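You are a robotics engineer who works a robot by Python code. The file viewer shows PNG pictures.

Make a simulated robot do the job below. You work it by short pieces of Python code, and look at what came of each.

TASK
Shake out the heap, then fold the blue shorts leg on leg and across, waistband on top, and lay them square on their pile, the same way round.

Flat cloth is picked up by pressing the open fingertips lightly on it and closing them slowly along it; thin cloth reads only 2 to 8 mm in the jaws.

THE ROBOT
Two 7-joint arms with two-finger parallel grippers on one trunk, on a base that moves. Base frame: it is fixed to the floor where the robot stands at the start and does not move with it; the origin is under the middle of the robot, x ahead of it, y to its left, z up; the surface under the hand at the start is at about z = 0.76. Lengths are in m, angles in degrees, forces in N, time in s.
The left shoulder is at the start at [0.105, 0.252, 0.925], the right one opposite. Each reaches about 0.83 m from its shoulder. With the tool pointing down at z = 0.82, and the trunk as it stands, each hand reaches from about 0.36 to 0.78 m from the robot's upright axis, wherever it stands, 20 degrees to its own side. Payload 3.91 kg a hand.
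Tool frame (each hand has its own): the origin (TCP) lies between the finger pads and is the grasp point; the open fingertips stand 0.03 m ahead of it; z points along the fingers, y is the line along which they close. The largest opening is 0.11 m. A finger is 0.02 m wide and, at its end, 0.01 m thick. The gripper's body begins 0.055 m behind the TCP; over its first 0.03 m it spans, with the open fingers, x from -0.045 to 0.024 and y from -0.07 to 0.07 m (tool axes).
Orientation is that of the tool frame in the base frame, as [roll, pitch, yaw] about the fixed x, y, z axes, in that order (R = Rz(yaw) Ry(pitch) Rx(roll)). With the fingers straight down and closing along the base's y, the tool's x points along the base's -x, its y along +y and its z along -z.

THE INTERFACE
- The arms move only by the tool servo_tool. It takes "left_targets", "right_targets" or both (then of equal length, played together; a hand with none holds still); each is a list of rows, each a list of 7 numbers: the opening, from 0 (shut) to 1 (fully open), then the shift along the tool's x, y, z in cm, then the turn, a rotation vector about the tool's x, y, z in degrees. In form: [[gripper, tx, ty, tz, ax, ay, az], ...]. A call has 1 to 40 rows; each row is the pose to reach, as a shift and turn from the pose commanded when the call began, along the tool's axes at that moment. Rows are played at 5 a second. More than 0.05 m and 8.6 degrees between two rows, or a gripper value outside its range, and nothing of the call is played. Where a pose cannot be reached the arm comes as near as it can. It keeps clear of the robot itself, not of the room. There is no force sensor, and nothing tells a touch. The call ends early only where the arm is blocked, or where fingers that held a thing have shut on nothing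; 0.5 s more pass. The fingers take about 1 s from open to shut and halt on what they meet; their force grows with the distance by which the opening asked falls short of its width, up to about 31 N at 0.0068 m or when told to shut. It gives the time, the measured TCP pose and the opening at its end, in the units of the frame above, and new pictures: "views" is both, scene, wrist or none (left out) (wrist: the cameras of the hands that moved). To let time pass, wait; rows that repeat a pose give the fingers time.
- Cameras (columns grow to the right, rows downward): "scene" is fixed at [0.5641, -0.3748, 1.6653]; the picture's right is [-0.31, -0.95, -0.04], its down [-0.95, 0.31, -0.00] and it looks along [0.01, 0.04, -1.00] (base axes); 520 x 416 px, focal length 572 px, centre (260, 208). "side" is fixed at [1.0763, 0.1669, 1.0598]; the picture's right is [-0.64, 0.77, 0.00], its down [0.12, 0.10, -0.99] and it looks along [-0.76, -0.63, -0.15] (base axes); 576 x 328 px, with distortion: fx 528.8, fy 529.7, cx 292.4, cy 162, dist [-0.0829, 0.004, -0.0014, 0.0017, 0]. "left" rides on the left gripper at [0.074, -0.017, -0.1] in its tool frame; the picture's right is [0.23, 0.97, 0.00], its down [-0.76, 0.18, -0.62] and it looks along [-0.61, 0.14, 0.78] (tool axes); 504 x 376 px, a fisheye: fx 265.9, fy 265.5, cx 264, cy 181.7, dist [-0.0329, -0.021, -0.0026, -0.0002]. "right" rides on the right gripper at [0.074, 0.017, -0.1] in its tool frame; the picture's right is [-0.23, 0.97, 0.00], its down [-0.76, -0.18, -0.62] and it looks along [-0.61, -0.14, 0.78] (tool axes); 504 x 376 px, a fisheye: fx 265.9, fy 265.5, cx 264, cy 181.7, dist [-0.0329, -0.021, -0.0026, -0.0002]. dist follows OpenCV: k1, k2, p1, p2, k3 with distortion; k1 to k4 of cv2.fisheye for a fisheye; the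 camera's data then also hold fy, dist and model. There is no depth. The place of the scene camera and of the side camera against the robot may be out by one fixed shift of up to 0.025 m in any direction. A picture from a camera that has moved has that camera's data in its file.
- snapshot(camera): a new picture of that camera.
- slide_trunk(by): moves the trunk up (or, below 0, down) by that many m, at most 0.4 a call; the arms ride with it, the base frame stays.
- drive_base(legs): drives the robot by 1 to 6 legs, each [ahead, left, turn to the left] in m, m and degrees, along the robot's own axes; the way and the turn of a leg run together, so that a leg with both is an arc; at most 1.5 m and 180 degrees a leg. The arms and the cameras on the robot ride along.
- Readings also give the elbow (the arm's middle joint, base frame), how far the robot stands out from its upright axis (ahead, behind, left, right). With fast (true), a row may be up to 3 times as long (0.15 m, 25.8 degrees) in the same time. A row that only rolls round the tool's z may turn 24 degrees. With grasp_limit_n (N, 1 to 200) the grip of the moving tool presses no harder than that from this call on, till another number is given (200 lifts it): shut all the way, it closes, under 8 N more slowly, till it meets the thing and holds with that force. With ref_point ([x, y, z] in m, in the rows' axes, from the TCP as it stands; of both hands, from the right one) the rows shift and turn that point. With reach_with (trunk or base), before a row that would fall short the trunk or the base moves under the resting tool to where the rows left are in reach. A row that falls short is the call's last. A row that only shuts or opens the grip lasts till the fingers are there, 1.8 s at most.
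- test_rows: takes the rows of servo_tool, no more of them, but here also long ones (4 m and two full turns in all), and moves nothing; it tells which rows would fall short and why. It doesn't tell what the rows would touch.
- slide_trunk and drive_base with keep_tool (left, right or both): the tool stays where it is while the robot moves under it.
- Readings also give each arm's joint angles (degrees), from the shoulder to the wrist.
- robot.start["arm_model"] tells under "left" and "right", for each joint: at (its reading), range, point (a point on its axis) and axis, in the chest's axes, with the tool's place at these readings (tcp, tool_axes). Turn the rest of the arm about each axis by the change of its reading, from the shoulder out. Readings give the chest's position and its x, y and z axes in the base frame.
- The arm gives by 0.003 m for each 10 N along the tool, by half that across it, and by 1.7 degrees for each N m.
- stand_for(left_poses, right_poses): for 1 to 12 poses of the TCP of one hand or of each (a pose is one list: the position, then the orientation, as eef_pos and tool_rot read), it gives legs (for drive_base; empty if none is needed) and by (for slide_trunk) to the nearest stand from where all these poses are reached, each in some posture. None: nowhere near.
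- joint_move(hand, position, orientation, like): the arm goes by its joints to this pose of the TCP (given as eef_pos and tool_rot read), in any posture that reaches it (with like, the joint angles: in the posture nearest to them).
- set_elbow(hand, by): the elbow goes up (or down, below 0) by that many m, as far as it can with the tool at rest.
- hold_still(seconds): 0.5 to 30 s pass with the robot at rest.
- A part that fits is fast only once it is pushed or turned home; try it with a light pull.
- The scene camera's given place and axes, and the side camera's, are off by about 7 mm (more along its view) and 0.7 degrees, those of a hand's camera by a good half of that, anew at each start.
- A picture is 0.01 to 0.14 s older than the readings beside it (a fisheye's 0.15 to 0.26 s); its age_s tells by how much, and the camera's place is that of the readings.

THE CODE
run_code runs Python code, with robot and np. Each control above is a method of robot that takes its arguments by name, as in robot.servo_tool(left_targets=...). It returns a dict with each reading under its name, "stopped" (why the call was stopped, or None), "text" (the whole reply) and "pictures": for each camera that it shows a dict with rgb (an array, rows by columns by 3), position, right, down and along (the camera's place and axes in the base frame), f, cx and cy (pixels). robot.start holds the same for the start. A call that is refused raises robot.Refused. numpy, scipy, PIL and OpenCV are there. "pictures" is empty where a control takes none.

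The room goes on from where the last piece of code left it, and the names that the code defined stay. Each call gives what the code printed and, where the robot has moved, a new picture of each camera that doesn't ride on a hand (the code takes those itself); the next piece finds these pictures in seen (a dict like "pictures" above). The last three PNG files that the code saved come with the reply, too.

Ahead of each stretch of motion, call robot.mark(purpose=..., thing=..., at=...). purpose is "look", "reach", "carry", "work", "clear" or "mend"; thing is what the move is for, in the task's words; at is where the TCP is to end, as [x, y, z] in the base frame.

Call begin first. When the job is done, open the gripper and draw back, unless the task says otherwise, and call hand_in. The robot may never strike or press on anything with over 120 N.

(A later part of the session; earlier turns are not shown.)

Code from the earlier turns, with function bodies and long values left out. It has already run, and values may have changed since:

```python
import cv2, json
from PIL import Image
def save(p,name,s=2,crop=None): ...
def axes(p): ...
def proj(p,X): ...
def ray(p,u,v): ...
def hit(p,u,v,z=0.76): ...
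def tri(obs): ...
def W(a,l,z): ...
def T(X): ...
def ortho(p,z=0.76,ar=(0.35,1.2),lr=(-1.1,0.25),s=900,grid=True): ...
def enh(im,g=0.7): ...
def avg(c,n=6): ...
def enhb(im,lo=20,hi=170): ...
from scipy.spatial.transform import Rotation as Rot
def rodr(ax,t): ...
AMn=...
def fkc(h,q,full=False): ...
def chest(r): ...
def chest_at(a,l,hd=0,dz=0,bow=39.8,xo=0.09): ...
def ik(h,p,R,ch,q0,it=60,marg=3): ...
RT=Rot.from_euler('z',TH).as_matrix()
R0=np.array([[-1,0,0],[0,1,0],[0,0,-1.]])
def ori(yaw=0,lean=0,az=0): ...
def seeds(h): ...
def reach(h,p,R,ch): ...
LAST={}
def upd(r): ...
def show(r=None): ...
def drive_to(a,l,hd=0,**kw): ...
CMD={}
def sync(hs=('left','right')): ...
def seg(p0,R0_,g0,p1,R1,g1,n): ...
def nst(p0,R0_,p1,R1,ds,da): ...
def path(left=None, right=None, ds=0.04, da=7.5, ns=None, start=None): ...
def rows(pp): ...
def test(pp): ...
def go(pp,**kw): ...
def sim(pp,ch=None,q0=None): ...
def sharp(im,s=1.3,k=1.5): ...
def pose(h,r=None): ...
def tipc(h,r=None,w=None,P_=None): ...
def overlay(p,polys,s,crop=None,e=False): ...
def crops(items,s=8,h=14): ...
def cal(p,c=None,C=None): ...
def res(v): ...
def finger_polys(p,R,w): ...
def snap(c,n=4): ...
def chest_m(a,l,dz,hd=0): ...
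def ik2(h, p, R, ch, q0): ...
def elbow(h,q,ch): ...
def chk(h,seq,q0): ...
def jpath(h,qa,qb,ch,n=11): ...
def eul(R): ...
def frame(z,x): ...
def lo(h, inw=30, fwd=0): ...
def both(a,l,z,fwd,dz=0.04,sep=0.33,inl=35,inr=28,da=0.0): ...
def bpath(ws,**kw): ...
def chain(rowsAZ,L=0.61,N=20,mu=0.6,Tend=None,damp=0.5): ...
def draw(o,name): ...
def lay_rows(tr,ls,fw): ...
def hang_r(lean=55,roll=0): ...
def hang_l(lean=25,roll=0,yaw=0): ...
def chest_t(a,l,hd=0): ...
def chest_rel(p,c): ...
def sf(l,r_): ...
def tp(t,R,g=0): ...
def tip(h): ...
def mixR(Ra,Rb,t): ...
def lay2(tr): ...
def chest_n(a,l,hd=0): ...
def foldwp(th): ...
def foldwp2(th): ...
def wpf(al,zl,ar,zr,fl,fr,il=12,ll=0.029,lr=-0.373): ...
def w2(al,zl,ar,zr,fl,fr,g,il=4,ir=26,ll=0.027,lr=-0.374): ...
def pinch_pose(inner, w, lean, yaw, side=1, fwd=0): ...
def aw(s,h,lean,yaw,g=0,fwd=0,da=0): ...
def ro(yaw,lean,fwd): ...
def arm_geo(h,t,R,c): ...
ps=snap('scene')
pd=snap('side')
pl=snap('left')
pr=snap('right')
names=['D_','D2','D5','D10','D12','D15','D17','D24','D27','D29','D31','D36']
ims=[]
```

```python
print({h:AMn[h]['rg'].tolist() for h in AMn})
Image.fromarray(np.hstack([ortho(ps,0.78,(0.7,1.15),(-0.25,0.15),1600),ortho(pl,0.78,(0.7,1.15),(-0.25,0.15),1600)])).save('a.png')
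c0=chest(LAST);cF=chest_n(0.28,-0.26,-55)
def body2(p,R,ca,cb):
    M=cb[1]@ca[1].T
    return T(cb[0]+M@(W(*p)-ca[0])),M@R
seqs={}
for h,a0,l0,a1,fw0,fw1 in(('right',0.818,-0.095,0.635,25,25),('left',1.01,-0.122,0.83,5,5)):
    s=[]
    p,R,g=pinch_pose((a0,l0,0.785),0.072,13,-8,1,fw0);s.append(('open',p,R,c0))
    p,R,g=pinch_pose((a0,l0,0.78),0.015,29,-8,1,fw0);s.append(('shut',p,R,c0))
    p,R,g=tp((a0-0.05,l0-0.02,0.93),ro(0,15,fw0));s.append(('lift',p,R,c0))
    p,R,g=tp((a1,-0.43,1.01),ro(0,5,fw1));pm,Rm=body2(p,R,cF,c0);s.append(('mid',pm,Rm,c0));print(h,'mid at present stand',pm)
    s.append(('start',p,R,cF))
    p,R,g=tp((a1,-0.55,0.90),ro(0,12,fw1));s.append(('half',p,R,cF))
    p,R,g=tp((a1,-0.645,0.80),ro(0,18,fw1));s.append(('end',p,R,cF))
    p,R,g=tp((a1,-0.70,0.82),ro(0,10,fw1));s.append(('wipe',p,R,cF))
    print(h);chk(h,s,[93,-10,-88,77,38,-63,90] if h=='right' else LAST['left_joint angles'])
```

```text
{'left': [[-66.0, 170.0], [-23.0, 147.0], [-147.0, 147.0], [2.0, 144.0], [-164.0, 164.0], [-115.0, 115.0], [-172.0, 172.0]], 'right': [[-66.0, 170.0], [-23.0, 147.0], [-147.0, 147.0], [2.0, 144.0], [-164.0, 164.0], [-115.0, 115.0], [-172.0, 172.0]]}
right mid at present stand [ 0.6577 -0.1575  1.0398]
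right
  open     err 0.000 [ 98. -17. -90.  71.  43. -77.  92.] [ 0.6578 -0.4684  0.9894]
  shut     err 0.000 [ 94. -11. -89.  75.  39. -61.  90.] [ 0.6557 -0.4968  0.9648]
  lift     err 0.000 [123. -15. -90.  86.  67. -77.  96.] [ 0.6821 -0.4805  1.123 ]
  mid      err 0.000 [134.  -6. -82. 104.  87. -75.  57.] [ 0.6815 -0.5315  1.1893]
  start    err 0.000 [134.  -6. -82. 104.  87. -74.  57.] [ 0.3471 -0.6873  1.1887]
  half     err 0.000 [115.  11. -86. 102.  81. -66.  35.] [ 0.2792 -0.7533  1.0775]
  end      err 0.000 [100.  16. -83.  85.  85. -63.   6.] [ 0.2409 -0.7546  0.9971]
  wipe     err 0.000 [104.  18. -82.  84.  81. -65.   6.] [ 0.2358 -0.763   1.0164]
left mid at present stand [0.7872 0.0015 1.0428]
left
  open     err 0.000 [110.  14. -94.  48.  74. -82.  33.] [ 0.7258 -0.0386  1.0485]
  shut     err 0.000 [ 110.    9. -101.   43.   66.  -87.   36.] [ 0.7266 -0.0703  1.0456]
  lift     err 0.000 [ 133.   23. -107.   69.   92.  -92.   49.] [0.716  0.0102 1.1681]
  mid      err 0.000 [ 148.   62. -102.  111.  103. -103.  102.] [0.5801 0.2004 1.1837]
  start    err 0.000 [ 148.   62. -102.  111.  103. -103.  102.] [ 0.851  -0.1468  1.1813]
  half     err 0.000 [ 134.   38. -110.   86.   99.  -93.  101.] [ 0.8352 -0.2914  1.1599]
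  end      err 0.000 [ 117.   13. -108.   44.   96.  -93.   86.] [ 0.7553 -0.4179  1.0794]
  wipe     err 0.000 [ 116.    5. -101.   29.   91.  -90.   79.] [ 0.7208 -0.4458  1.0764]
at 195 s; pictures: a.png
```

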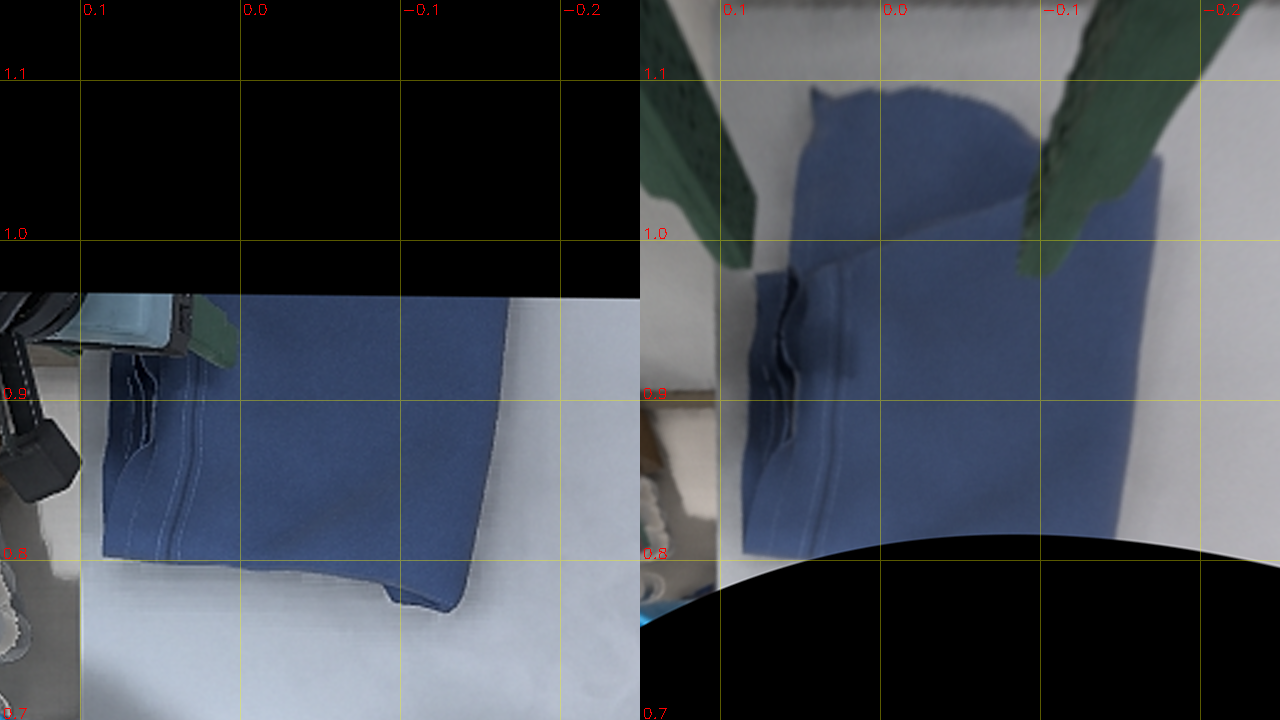

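```python
def ro2(yaw,lean,fwd): return RT@Rot.from_euler('z',yaw,degrees=True).as_matrix()@rodr([1,0,0],np.radians(lean))@rodr([0,-1,0],np.radians(fwd))@R0
def pinch2(inner,w,lean,yaw,fwd):
    R=ro2(yaw,lean,fwd);t=W(*inner)-w/2*R[:,1]
    return (T(t-0.03*R[:,2]),R,w/0.11)
print(T(ro2(0,20,0)[:,2]),T(ro(0,20,0)[:,2]),T(ro2(0,20,25)[:,2]),T(ro2(0,20,25)[:,1]))
FW={'right':22,'left':5};PIN={'right':(0.818,-0.102),'left':(1.01,-0.127)}
for h,a1 in(('right',0.635),('left',0.829)):
    a0,l0=PIN[h];fw=FW[h];s=[]
    p,R,g=pinch2((a0,l0,0.83),0.068,13,-7.5,fw);s.append(('hover',p,R,c0))
    p,R,g=pinch2((a0,l0,0.785),0.068,13,-7.5,fw);s.append(('open',p,R,c0))
    p,R,g=pinch2((a0,l0,0.78),0.015,30,-7.5,fw);s.append(('shut',p,R,c0))
    p,R,g=tp((a0-0.05,l0-0.02,0.93),ro2(0,15,fw));s.append(('lift',p,R,c0))
    p,R,g=tp((a1,-0.43,1.01),ro2(0,5,fw));s.append(('start',p,R,cF))
    p,R,g=tp((a1,-0.55,0.90),ro2(0,12,fw));s.append(('half',p,R,cF))
    p,R,g=tp((a1,-0.645,0.80),ro2(0,18,fw));s.append(('end',p,R,cF))
    p,R,g=tp((a1,-0.70,0.82),ro2(0,10,fw));s.append(('wipe',p,R,cF))
    print(h);chk(h,s,[93,-10,-88,77,38,-63,90] if h=='right' else LAST['left_joint angles'])
sync()
hov={h:pinch2((*PIN[h],0.835),0.068,13,-7.5,FW[h]) for h in PIN}
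midR=((0.89,-0.33,0.915),mixR(CMD['right'][1],hov['right'][1],0.6),0.068/0.11)
midL=((0.97,-0.10,0.93),mixR(CMD['left'][1],hov['left'][1],0.6),0.068/0.11)
pp=path(left=[midL,hov['left']],right=[midR,hov['right']])
sim(pp);test(pp)
```

```text
[-0.      0.342  -0.9397] [-0.      0.342  -0.9397] [ 0.4226  0.31   -0.8517] [0.     0.9397 0.342 ]
right
  hover    err 0.000 [106. -16. -91.  74.  54. -78.  98.] [ 0.6724 -0.4733  1.0317]
  open     err 0.000 [ 99. -16. -91.  71.  47. -77.  96.] [ 0.6609 -0.4706  0.9957]
  shut     err 0.000 [ 93. -11. -88.  77.  39. -63. 102.] [ 0.6558 -0.5     0.9633]
  lift     err 0.000 [124. -14. -90.  85.  70. -78. 101.] [ 0.6826 -0.4834  1.1269]
  start    err 0.000 [135.  -7. -82. 101.  91. -76.  57.] [ 0.3517 -0.6811  1.192 ]
  half     err 0.000 [117.   9. -87. 100.  83. -68.  39.] [ 0.2871 -0.7492  1.0856]
  end      err 0.000 [102.  15. -84.  85.  85. -64.  15.] [ 0.2476 -0.7541  1.0041]
  wipe     err 0.000 [106.  16. -84.  82.  82. -67.  11.] [ 0.2451 -0.7614  1.0251]
left
  hover    err 0.000 [116.  15. -97.  51.  79. -85.  34.] [ 0.7289 -0.0324  1.0795]
  open     err 0.000 [111.  14. -96.  48.  75. -81.  33.] [ 0.7266 -0.0412  1.0521]
  shut     err 0.000 [ 110.    8. -101.   42.   65.  -87.   35.] [ 0.7264 -0.0757  1.0449]
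  lift     err 0.000 [ 133.   22. -107.   69.   92.  -92.   49.] [0.7168 0.007  1.1682]
  start    err 0.000 [ 148.   62. -102.  111.  103. -103.  102.] [ 0.851  -0.1468  1.1814]
  half     err 0.000 [ 134.   38. -109.   87.   99.  -93.  100.] [ 0.8352 -0.2913  1.1601]
  end      err 0.000 [ 118.   13. -108.   45.   96.  -93.   85.] [ 0.756  -0.4173  1.0799]
  wipe     err 0.000 [ 116.    6. -101.   30.   91.  -90.   79.] [ 0.7221 -0.445   1.0769]
left max err 0.0000 at 14 q end [111.  16. -84.  52.  67. -91.  32.]
right max err 0.0000 at 14 q end [101. -16. -84.  74.  48. -83.  94.]
15 rows: every row is in reach
at 195 s; pictures: scene, side
```

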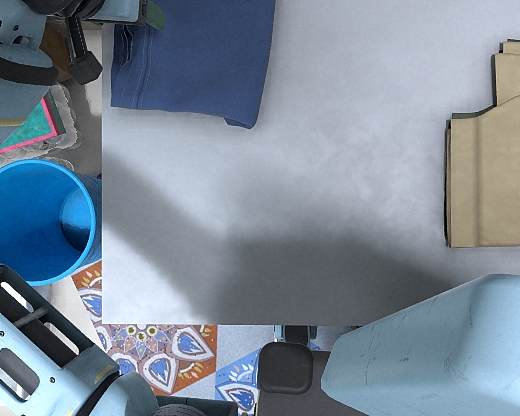

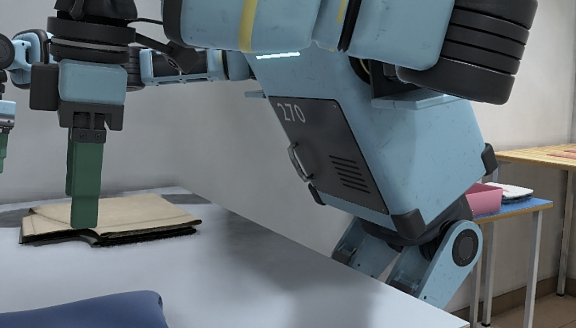

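```python
cN=chest_n(0.309,-0.316,-4.1)
A1={'right':0.635,'left':0.829}
def midpose(h,l=-0.43,z=1.01,lean=5):
    p,R,g=tp((A1[h],l,z),ro2(0,lean,FW[h]));pm,Rm=body2(p,R,cF,cN);return (pm,Rm,0)
ws={h:[ (midL if h=='left' else midR),hov[h],pinch2((*PIN[h],0.785),0.068,13,-7.5,FW[h]),pinch2((*PIN[h],0.779),0.012,30,-7.5,FW[h]),
        tp((PIN[h][0]-0.01,PIN[h][1]+0.01,0.88),ro2(-7.5,18,FW[h])),tp((PIN[h][0]-0.04,PIN[h][1]+0.02,1.0),ro2(-7.5,8,FW[h])),midpose(h)] for h in PIN}
pp2=path(left=ws['left'],right=ws['right'],ns=[3,3,1,2,2,2,6])
sim(pp2);test(pp2)
print([midpose(h)[0] for h in PIN])
```

```text
left max err 0.0002 at 17 q end [ 125.   62.  -75.  111.   96. -114.  104.]
right max err 0.0653 at 12 q end [130.  -7. -79. 102.  87. -80.  57.]
19 rows: right hand would fall short: row 11, 12, 13, 14, 15, 16, 17 (row 11: the arm would meet the robot's body; short by 0.032 m and 3.0 degrees; another posture of the arm reaches the last pose; with reach_with the robot looks for a place from which the rows are in reach)
[array([ 0.6596, -0.158 ,  1.0377]), array([ 0.7875, -0.0008,  1.0398])]
at 195 s; pictures: scene, side
```

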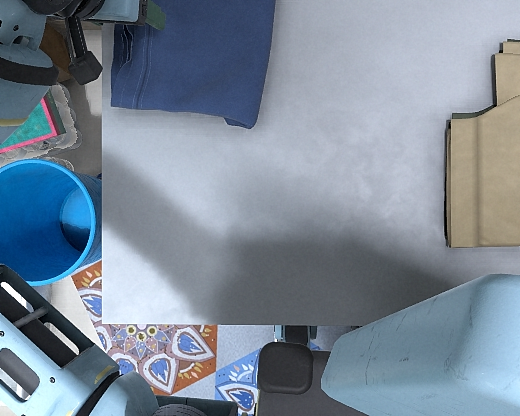

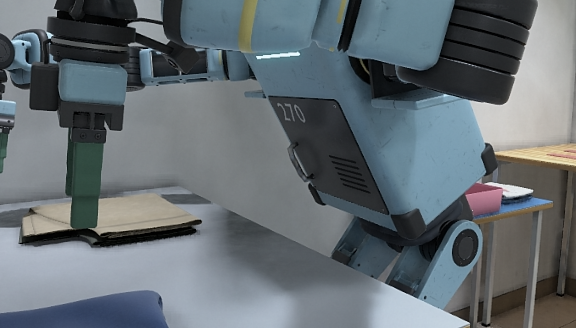

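```python
def trial(lift1,lift2,mid,show_=True):
    ws={h:[ (midL if h=='left' else midR),hov[h],pinch2((*PIN[h],0.785),0.068,13,-7.5,FW[h]),pinch2((*PIN[h],0.779),0.012,30,-7.5,FW[h]),
        tp((PIN[h][0]+lift1[0],PIN[h][1]+lift1[1],lift1[2]),ro2(-7.5,lift1[3],FW[h])),tp((PIN[h][0]+lift2[0],PIN[h][1]+lift2[1],lift2[2]),ro2(-7.5,lift2[3],FW[h])),midpose(h,*mid)] for h in PIN}
    pp2=path(left=ws['left'],right=ws['right'],ns=[3,3,1,2,2,2,6])
    sim(pp2);test(pp2);return pp2
x=trial((-0.015,-0.02,0.88,24),(-0.05,-0.06,1.0,16),(-0.43,1.01,5))
x=trial((-0.015,-0.02,0.88,24),(-0.05,-0.06,1.0,16),(-0.45,1.01,12))
```

```text
left max err 0.0002 at 9 q end [ 125.   62.  -75.  111.   96. -114.  104.]
right max err 0.0002 at 3 q end [117. -11. -69. 102.  76. -95.  55.]
19 rows: every row is in reach
left max err 0.0002 at 9 q end [ 134.   55.  -88.  103.   99. -114.  103.]
right max err 0.0002 at 3 q end [113.  -7. -66. 102.  79. -92.  51.]
19 rows: every row is in reach
at 195 s; pictures: scene, side
```

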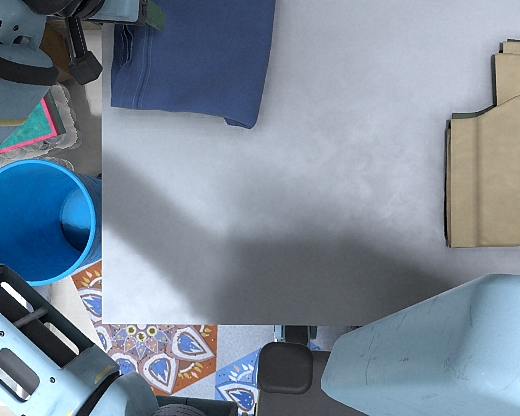

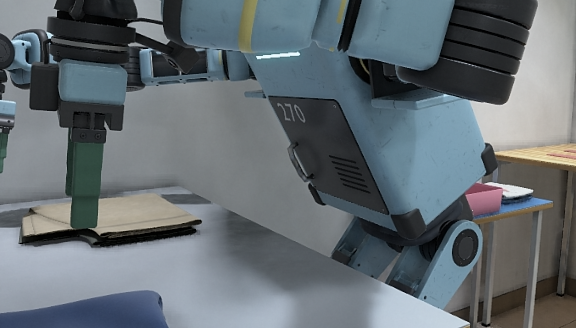

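```python
def rel(h,t,lean,g=0,fw=None):
    p,R,_=tp(t,ro2(0,lean,FW[h] if fw is None else fw));pm,Rm=body2(p,R,cF,cN);return (pm,Rm,g)
ws={h:[ (midL if h=='left' else midR),hov[h],pinch2((*PIN[h],0.779),0.012,30,-7.5,FW[h]),
        tp((PIN[h][0]-0.05,PIN[h][1]-0.06,1.0),ro2(-7.5,16,FW[h])),midpose(h,-0.44,1.01,10),rel(h,(A1[h],-0.55,0.90),14),rel(h,(A1[h],-0.645,0.805),20),rel(h,(A1[h],-0.71,0.81),8,0.3),rel(h,(A1[h],-0.66,0.92),0,0.3)] for h in PIN}
pp2=path(left=ws['left'],right=ws['right'],ns=[2,2,2,3,5,3,3,2,2])
q=sim(pp2);test(pp2)
```

```text
left max err 0.0003 at 23 q end [123.  28. -89.  68.  87. -94.  95.]
right max err 0.0002 at 6 q end [108.  12. -72.  94.  70. -86.  23.]
24 rows: every row is in reach
at 195 s; pictures: scene, side
```

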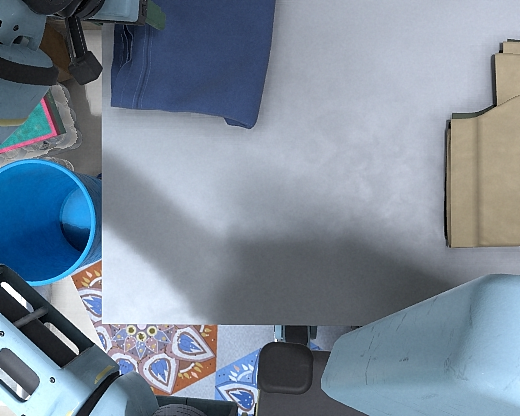

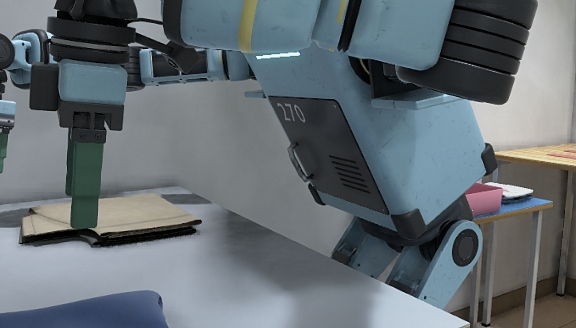

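```python
robot.mark(purpose='reach',thing='fold edge of the blue shorts',at=[float(v) for v in W(*pinch2((*PIN['right'],0.785),0.068,13,-7.5,FW['right'])[0])])
go(pp)
S39=snap('scene');D39=snap('side');L39=snap('left');R39=snap('right')
ims=[]
for h,p in(('left',L39),('right',R39)):
    P,R,g=pinch2((*PIN[h],0.785),0.068,13,-7.5,FW[h])
    ims.append(overlay(p,[x for i,x in enumerate(finger_polys(W(*P),R,0.068)) if i%3==0],1.8))
Image.fromarray(np.hstack(ims)).save('a.png')
Image.fromarray(np.hstack([ortho(p,0.78,(0.7,1.15),(-0.25,0.15),1400) for p in(L39,R39)])).save('b.png')
save(D39,'c.png',2)
```

```text
left err mm [-1.3207 -1.4728 -0.5715] deg 0.5
right err mm [1.2268 0.2048 0.0457] deg 0.2
stopped None clock 198.5
left T [ 1.0009 -0.1676  0.8559] rot [167.1, 4.9, 152.5] w 0.0683 q [110.6, 15.8, -83.2, 52.6, 67.0, -90.8, 32.2] elb [ 0.7264 -0.0292  1.055 ]
right T [ 0.8029 -0.1394  0.8545] rot [165.9, 21.4, 148.7] w 0.0665 q [101.1, -16.2, -84.0, 73.7, 47.3, -83.4, 94.2] elb [ 0.6658 -0.471   1.008 ]
base [ 0.309  -0.3159] -4.099999999999998 chest [ 0.362  -0.3179  1.113 ] bow 29.537954328377523 [-0.367, 0.147] [0.72, 0.3, 0.39, 0.32]
at 199 s; pictures: scene, side, a.png, b.png, c.png
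```

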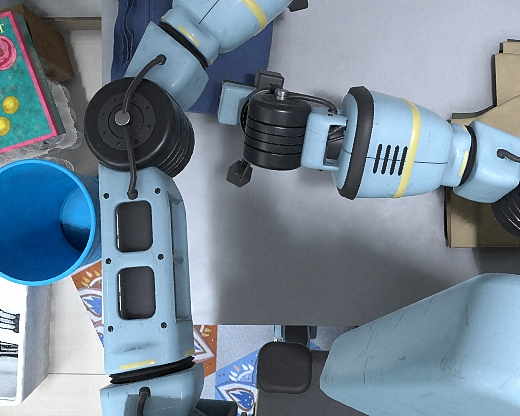

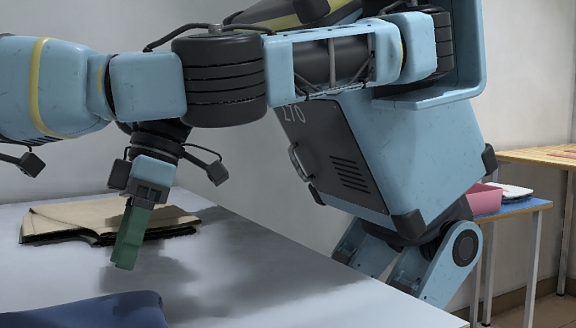

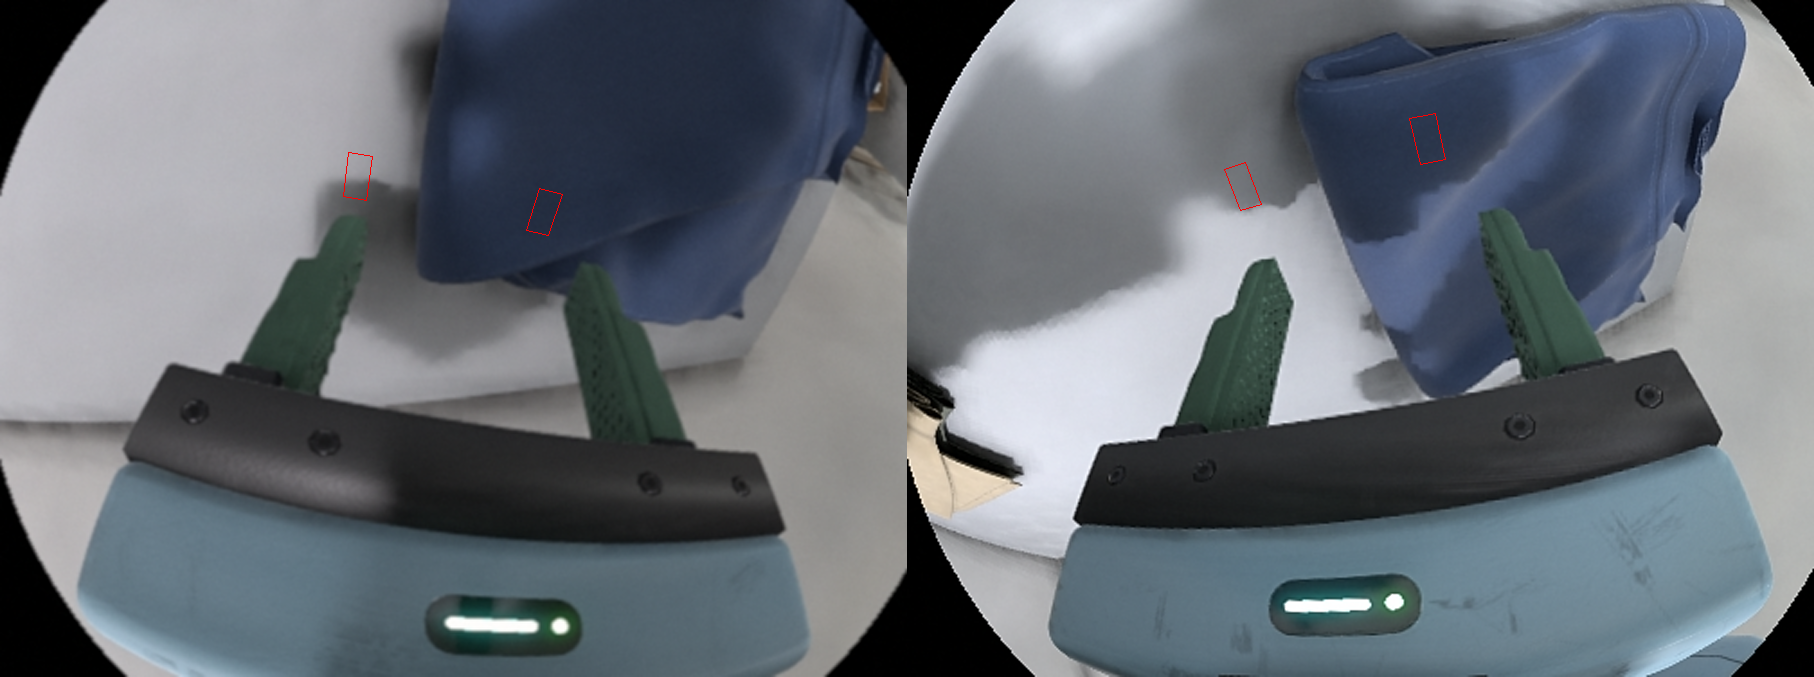

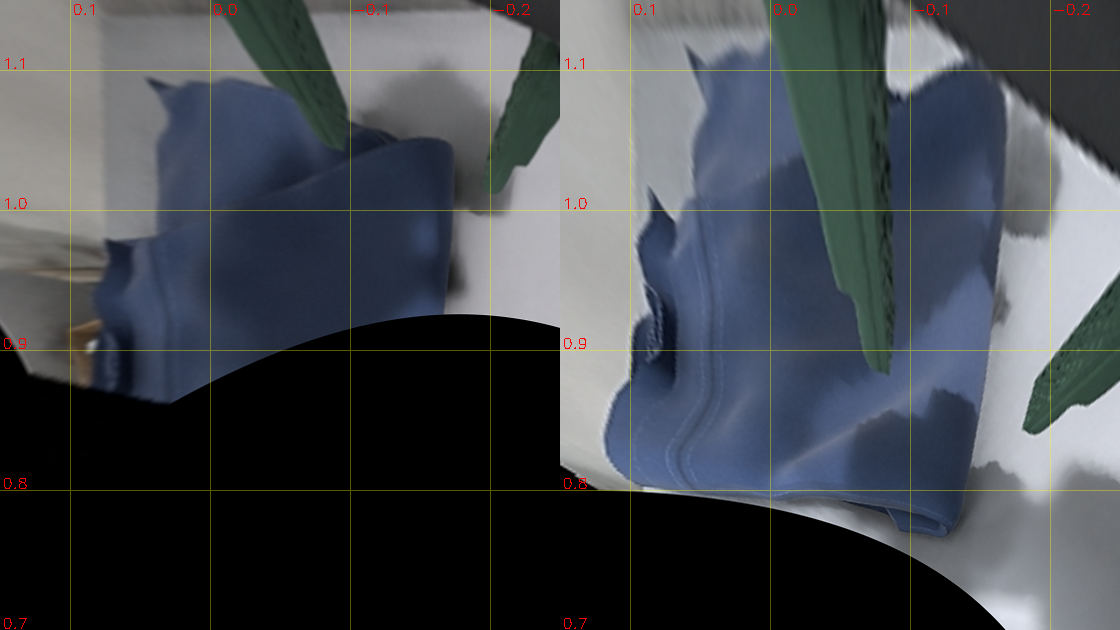

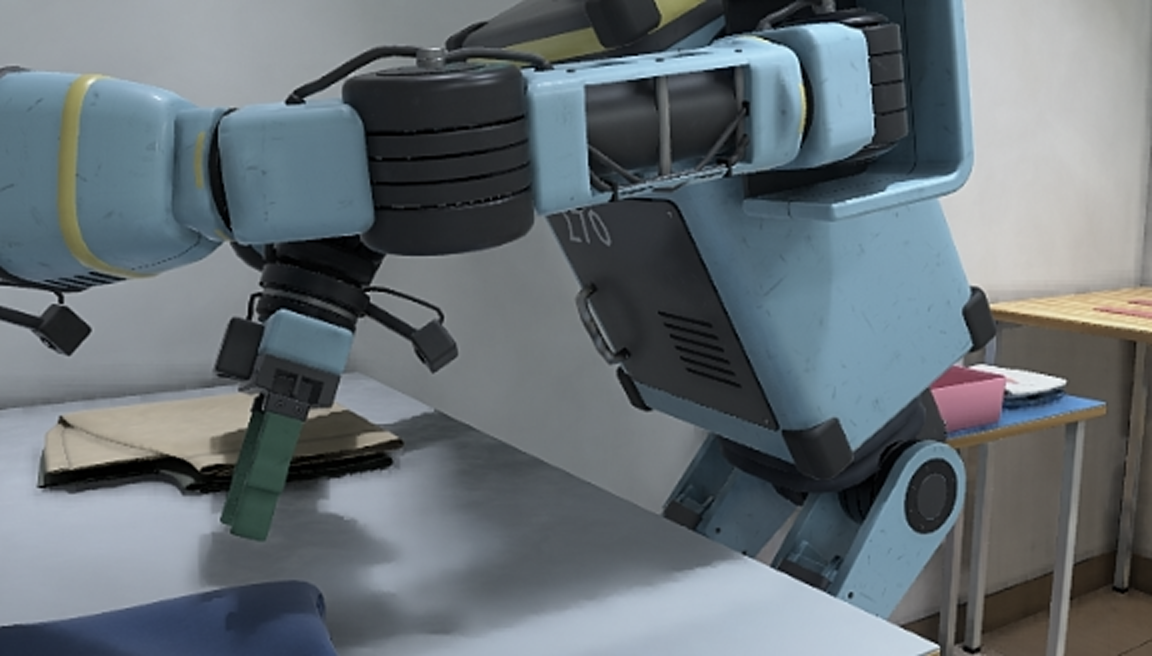

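```python
PIN['left']=(1.006,-0.127)
pp=path(**{h:[pinch2((*PIN[h],0.797),0.068,13,-7.5,FW[h]),pinch2((*PIN[h],0.784 if h=='right' else 0.782),0.068,13,-7.5,FW[h])] for h in PIN},ns=[2,2])
go(pp)
D40=snap('side');L40=snap('left');R40=snap('right')
Image.fromarray(np.hstack([cv2.resize(p['rgb'],None,fx=1.8,fy=1.8,interpolation=cv2.INTER_CUBIC) for p in(L40,R40)])).save('a.png')
save(D40,'c.png',4,crop=(0,200,300,328))
```

```text
left err mm [-1.1151 -0.8381  1.5285] deg 0.6
right err mm [1.0057 0.5528 0.0457] deg 0.1
stopped None clock 199.8
left T [ 0.9971 -0.167   0.805 ] rot [167.2, 5.0, 152.5] w 0.0682 q [106.7, 15.1, -85.5, 50.6, 66.2, -85.5, 32.7] elb [ 0.7223 -0.0336  1.0321]
right T [ 0.8027 -0.139   0.8035] rot [165.9, 21.4, 148.9] w 0.0665 q [96.3, -16.3, -87.2, 70.3, 43.6, -78.5, 93.8] elb [ 0.6554 -0.469   0.9809]
base [ 0.309  -0.3158] -4.099999999999998 chest [ 0.3617 -0.3181  1.1128] bow 29.524784186131214 [-0.367, 0.147] [0.71, 0.3, 0.38, 0.32]
at 200 s; pictures: scene, side, a.png, c.png
```

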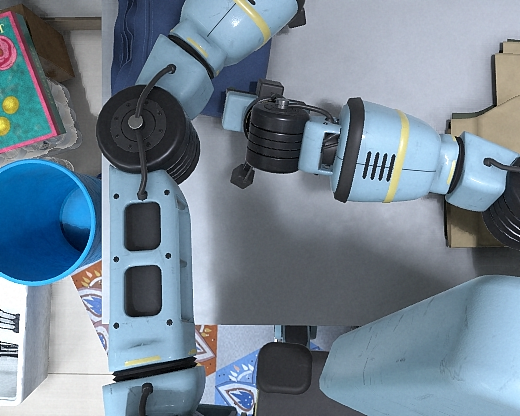

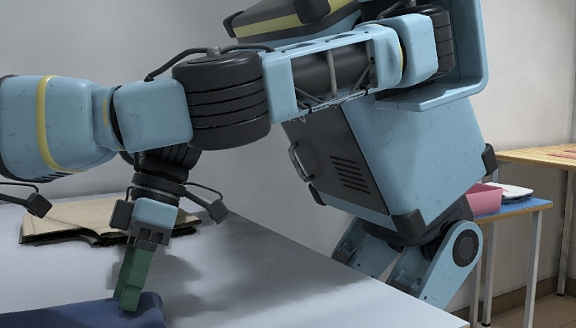

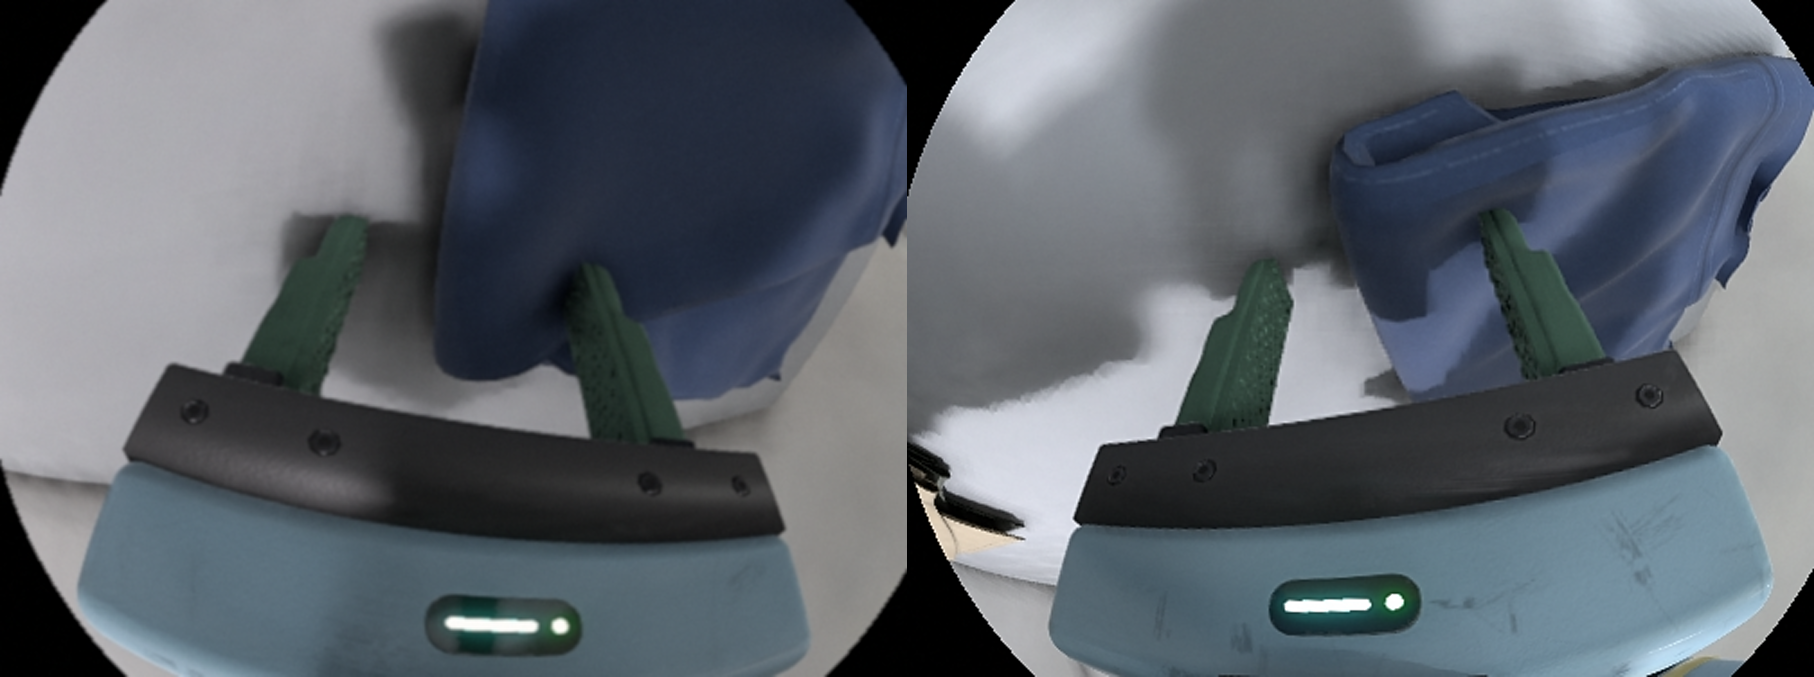

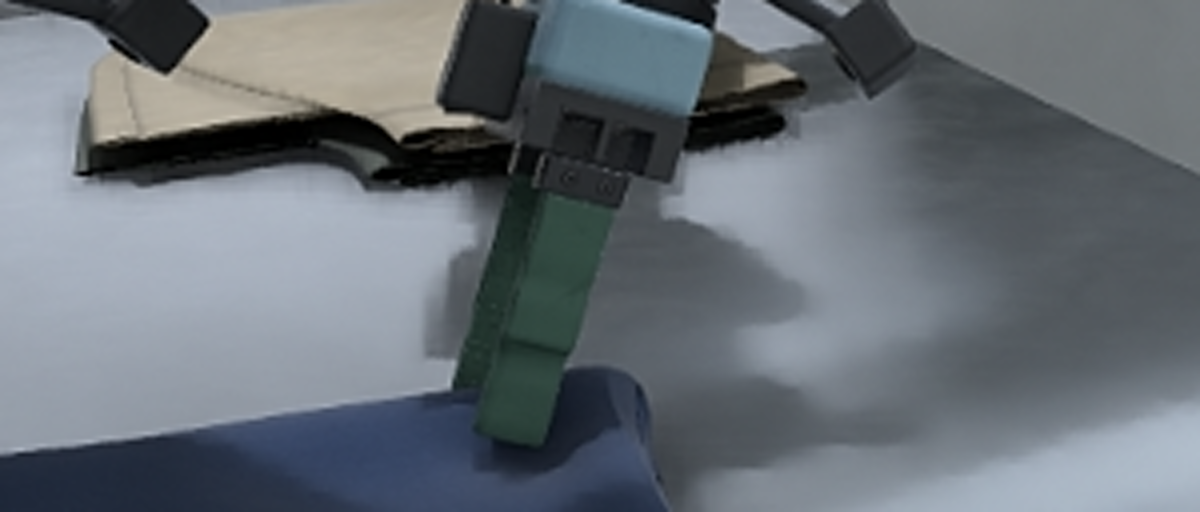

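```python
robot.mark(purpose='work',thing='pinch the fold edge of the blue shorts',at=[float(v) for v in W(*pinch2((*PIN['right'],0.778),0.012,30,-7.5,FW['right'])[0])])
sched=[(0.060,14.2),(0.051,15.8),(0.042,18),(0.034,20.8),(0.027,24),(0.021,27.5),(0.016,30)]
ws={}
for h,z0 in(('right',0.764),('left',0.7645)):
    w_=[pinch2((*PIN[h],z0+(w+0.01)*np.sin(np.radians(le))),w,le,-7.5,FW[h]) for w,le in sched]
    p,R,g=pinch2((*PIN[h],0.7775),0.012,30,-7.5,FW[h]);w_+=[(p,R,0.0),(p,R,0.0)]
    ws[h]=w_
pp=path(**ws,ns=[1]*9)
go(pp)
D41=snap('side');L41=snap('left');R41=snap('right')
Image.fromarray(np.hstack([cv2.resize(p['rgb'],None,fx=1.8,fy=1.8,interpolation=cv2.INTER_CUBIC) for p in(L41,R41)])).save('a.png')
save(D41,'c.png',4,crop=(0,200,300,328))
```

```text
left err mm [-1.3364 -1.4728  2.5181] deg 0.4
right err mm [ 1.4693 -0.0777  1.0111] deg 0.2
stopped None clock 202.4
left T [ 0.9994 -0.1481  0.8029] rot [149.9, 4.2, 151.2] w 0.0092 q [107.6, 9.6, -93.0, 45.5, 57.3, -91.1, 34.3] elb [ 0.7247 -0.0654  1.0322]
right T [ 0.8058 -0.1196  0.7996] rot [148.0, 19.1, 142.5] w 0.0116 q [91.5, -11.2, -85.7, 75.9, 36.7, -64.0, 100.0] elb [ 0.651  -0.4967  0.9539]
base [ 0.309  -0.3158] -4.099999999999998 chest [ 0.3616 -0.3183  1.1125] bow 29.537954328377523 [-0.367, 0.147] [0.71, 0.3, 0.35, 0.32]
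at 202 s; pictures: scene, side, a.png, c.png
```

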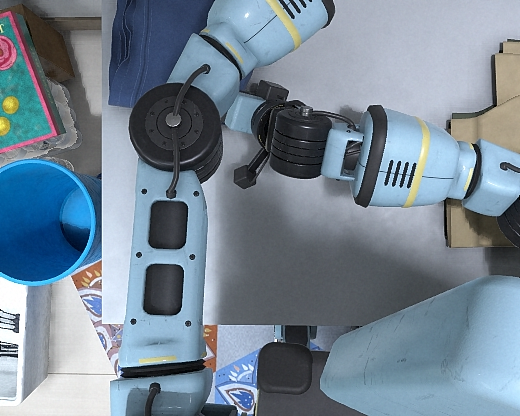

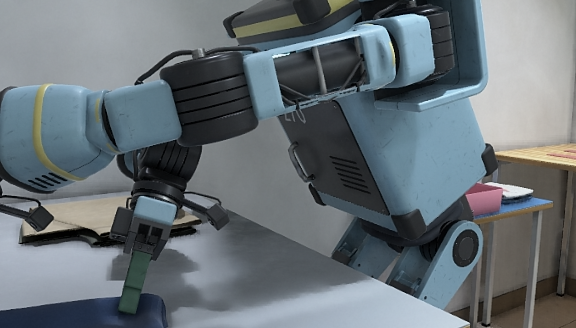

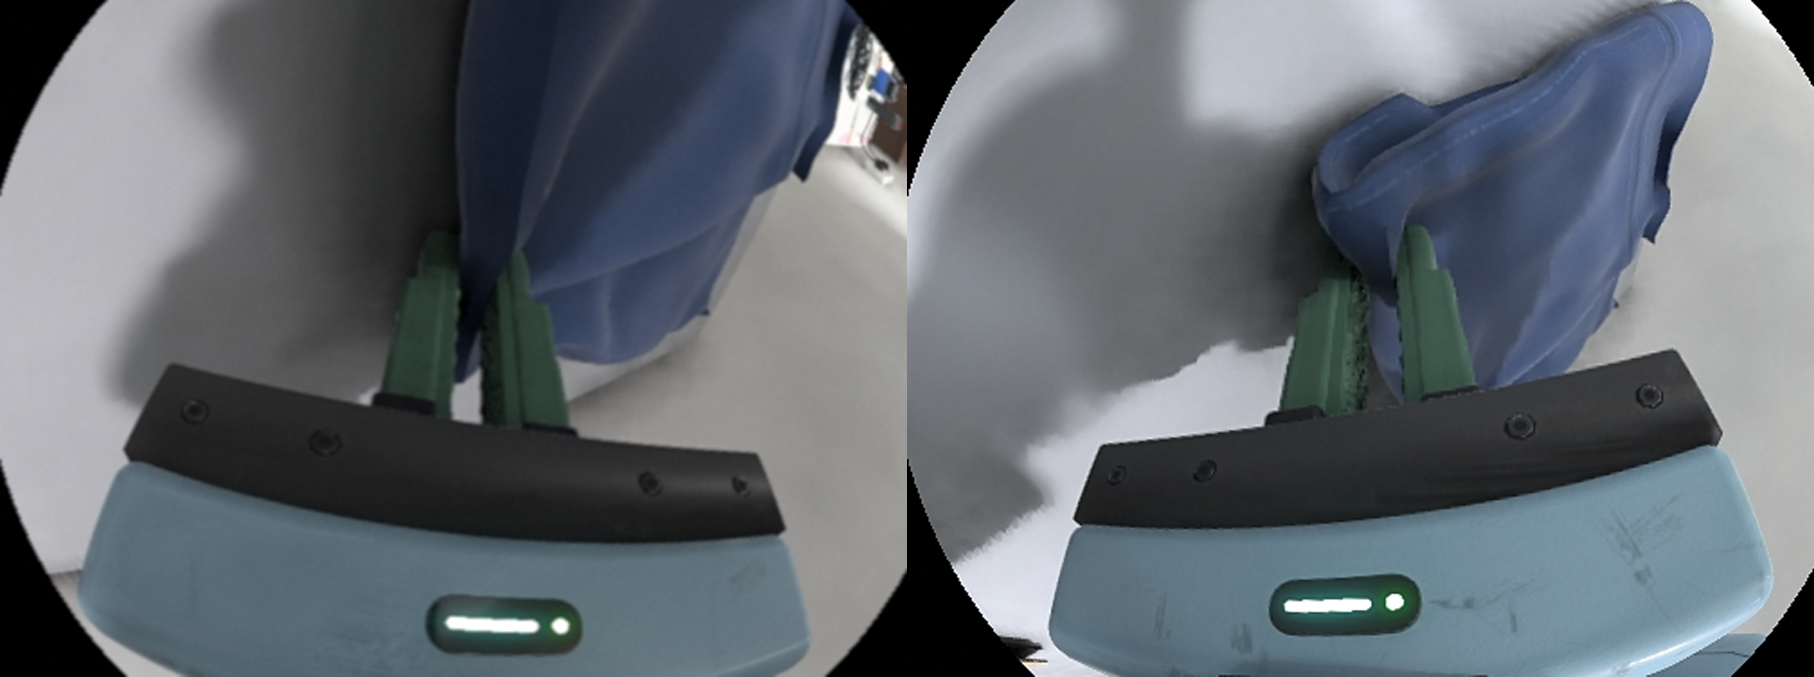

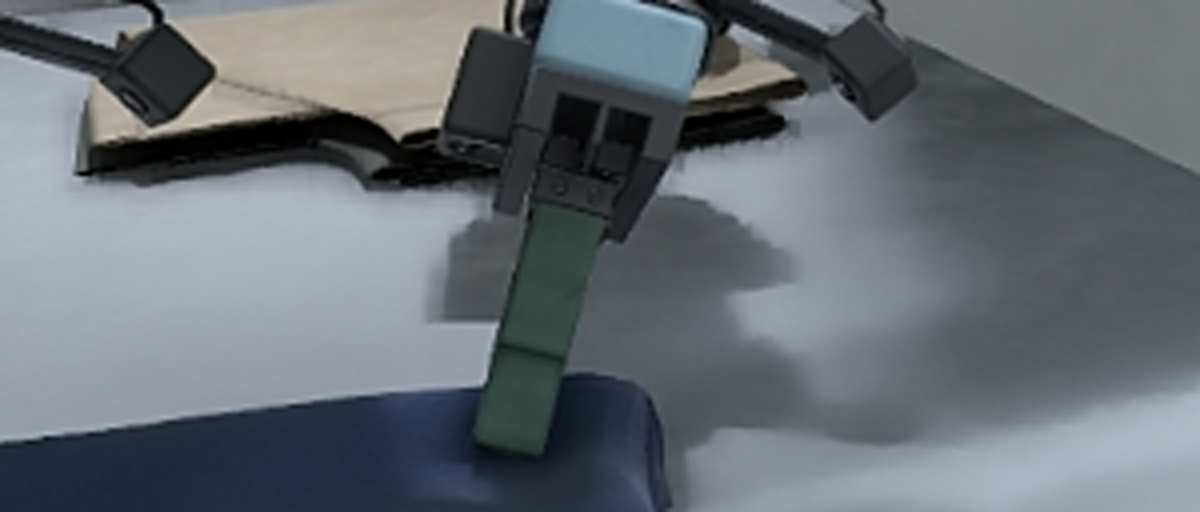

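```python
t0={h:tip(h) for h in PIN};print(t0,np.linalg.norm(t0['left']-t0['right']))
ws={h:[tp(t0[h]+[-0.002,0.0,0.03],ro2(-7.5,29,FW[h])),tp(t0[h]+[-0.015,-0.012,0.10],ro2(-7.5,24,FW[h])),tp(t0[h]+[-0.04,-0.045,0.20],ro2(-7.5,18,FW[h])),tp(t0[h]+[-0.05,-0.055,0.235],ro2(-7.5,16,FW[h]))] for h in PIN}
pp=path(**ws,ns=[2,3,4,2])
sim(pp);test(pp)
robot.mark(purpose='carry',thing='folded blue shorts',at=[float(v) for v in pp['right'][-1][0]])
go(pp)
S42=snap('scene');D42=snap('side');L42=snap('left');R42=snap('right')
Image.fromarray(np.hstack([cv2.resize(p['rgb'],None,fx=1.8,fy=1.8,interpolation=cv2.INTER_CUBIC) for p in(L42,R42)])).save('a.png')
save(D42,'c.png',2.5)
```

```text
{'right': array([ 0.8173, -0.1072,  0.7745]), 'left': array([ 1.0053, -0.1322,  0.7745])} 0.18965494984312975
left max err 0.0003 at 1 q end [ 125.   17.  -78.   65.   74. -112.   40.]
right max err 0.0000 at 2 q end [ 115.  -13.  -68.   90.   60. -102.  100.]
11 rows: every row is in reach
left err mm [-1.1604  0.4553  0.3719] deg 0.3
right err mm [ 1.895   1.1091 -0.438 ] deg 0.4
stopped None clock 205.1
left T [ 0.9505 -0.1945  1.0386] rot [164.1, 4.6, 152.5] w 0.0082 q [131.6, 17.6, -89.0, 65.7, 83.4, -106.3, 41.3] elb [ 0.7219 -0.0192  1.169 ]
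right T [ 0.7571 -0.1672  1.0358] rot [163.0, 21.1, 147.5] w 0.0112 q [120.2, -11.4, -72.5, 90.0, 65.0, -97.2, 102.8] elb [ 0.6882 -0.5005  1.1131]
base [ 0.309  -0.3159] -4.099999999999998 chest [ 0.3627 -0.3177  1.1112] bow 29.68293942716176 [-0.367, 0.147] [0.67, 0.3, 0.39, 0.32]
at 207 s; pictures: scene, side, a.png, c.png
```

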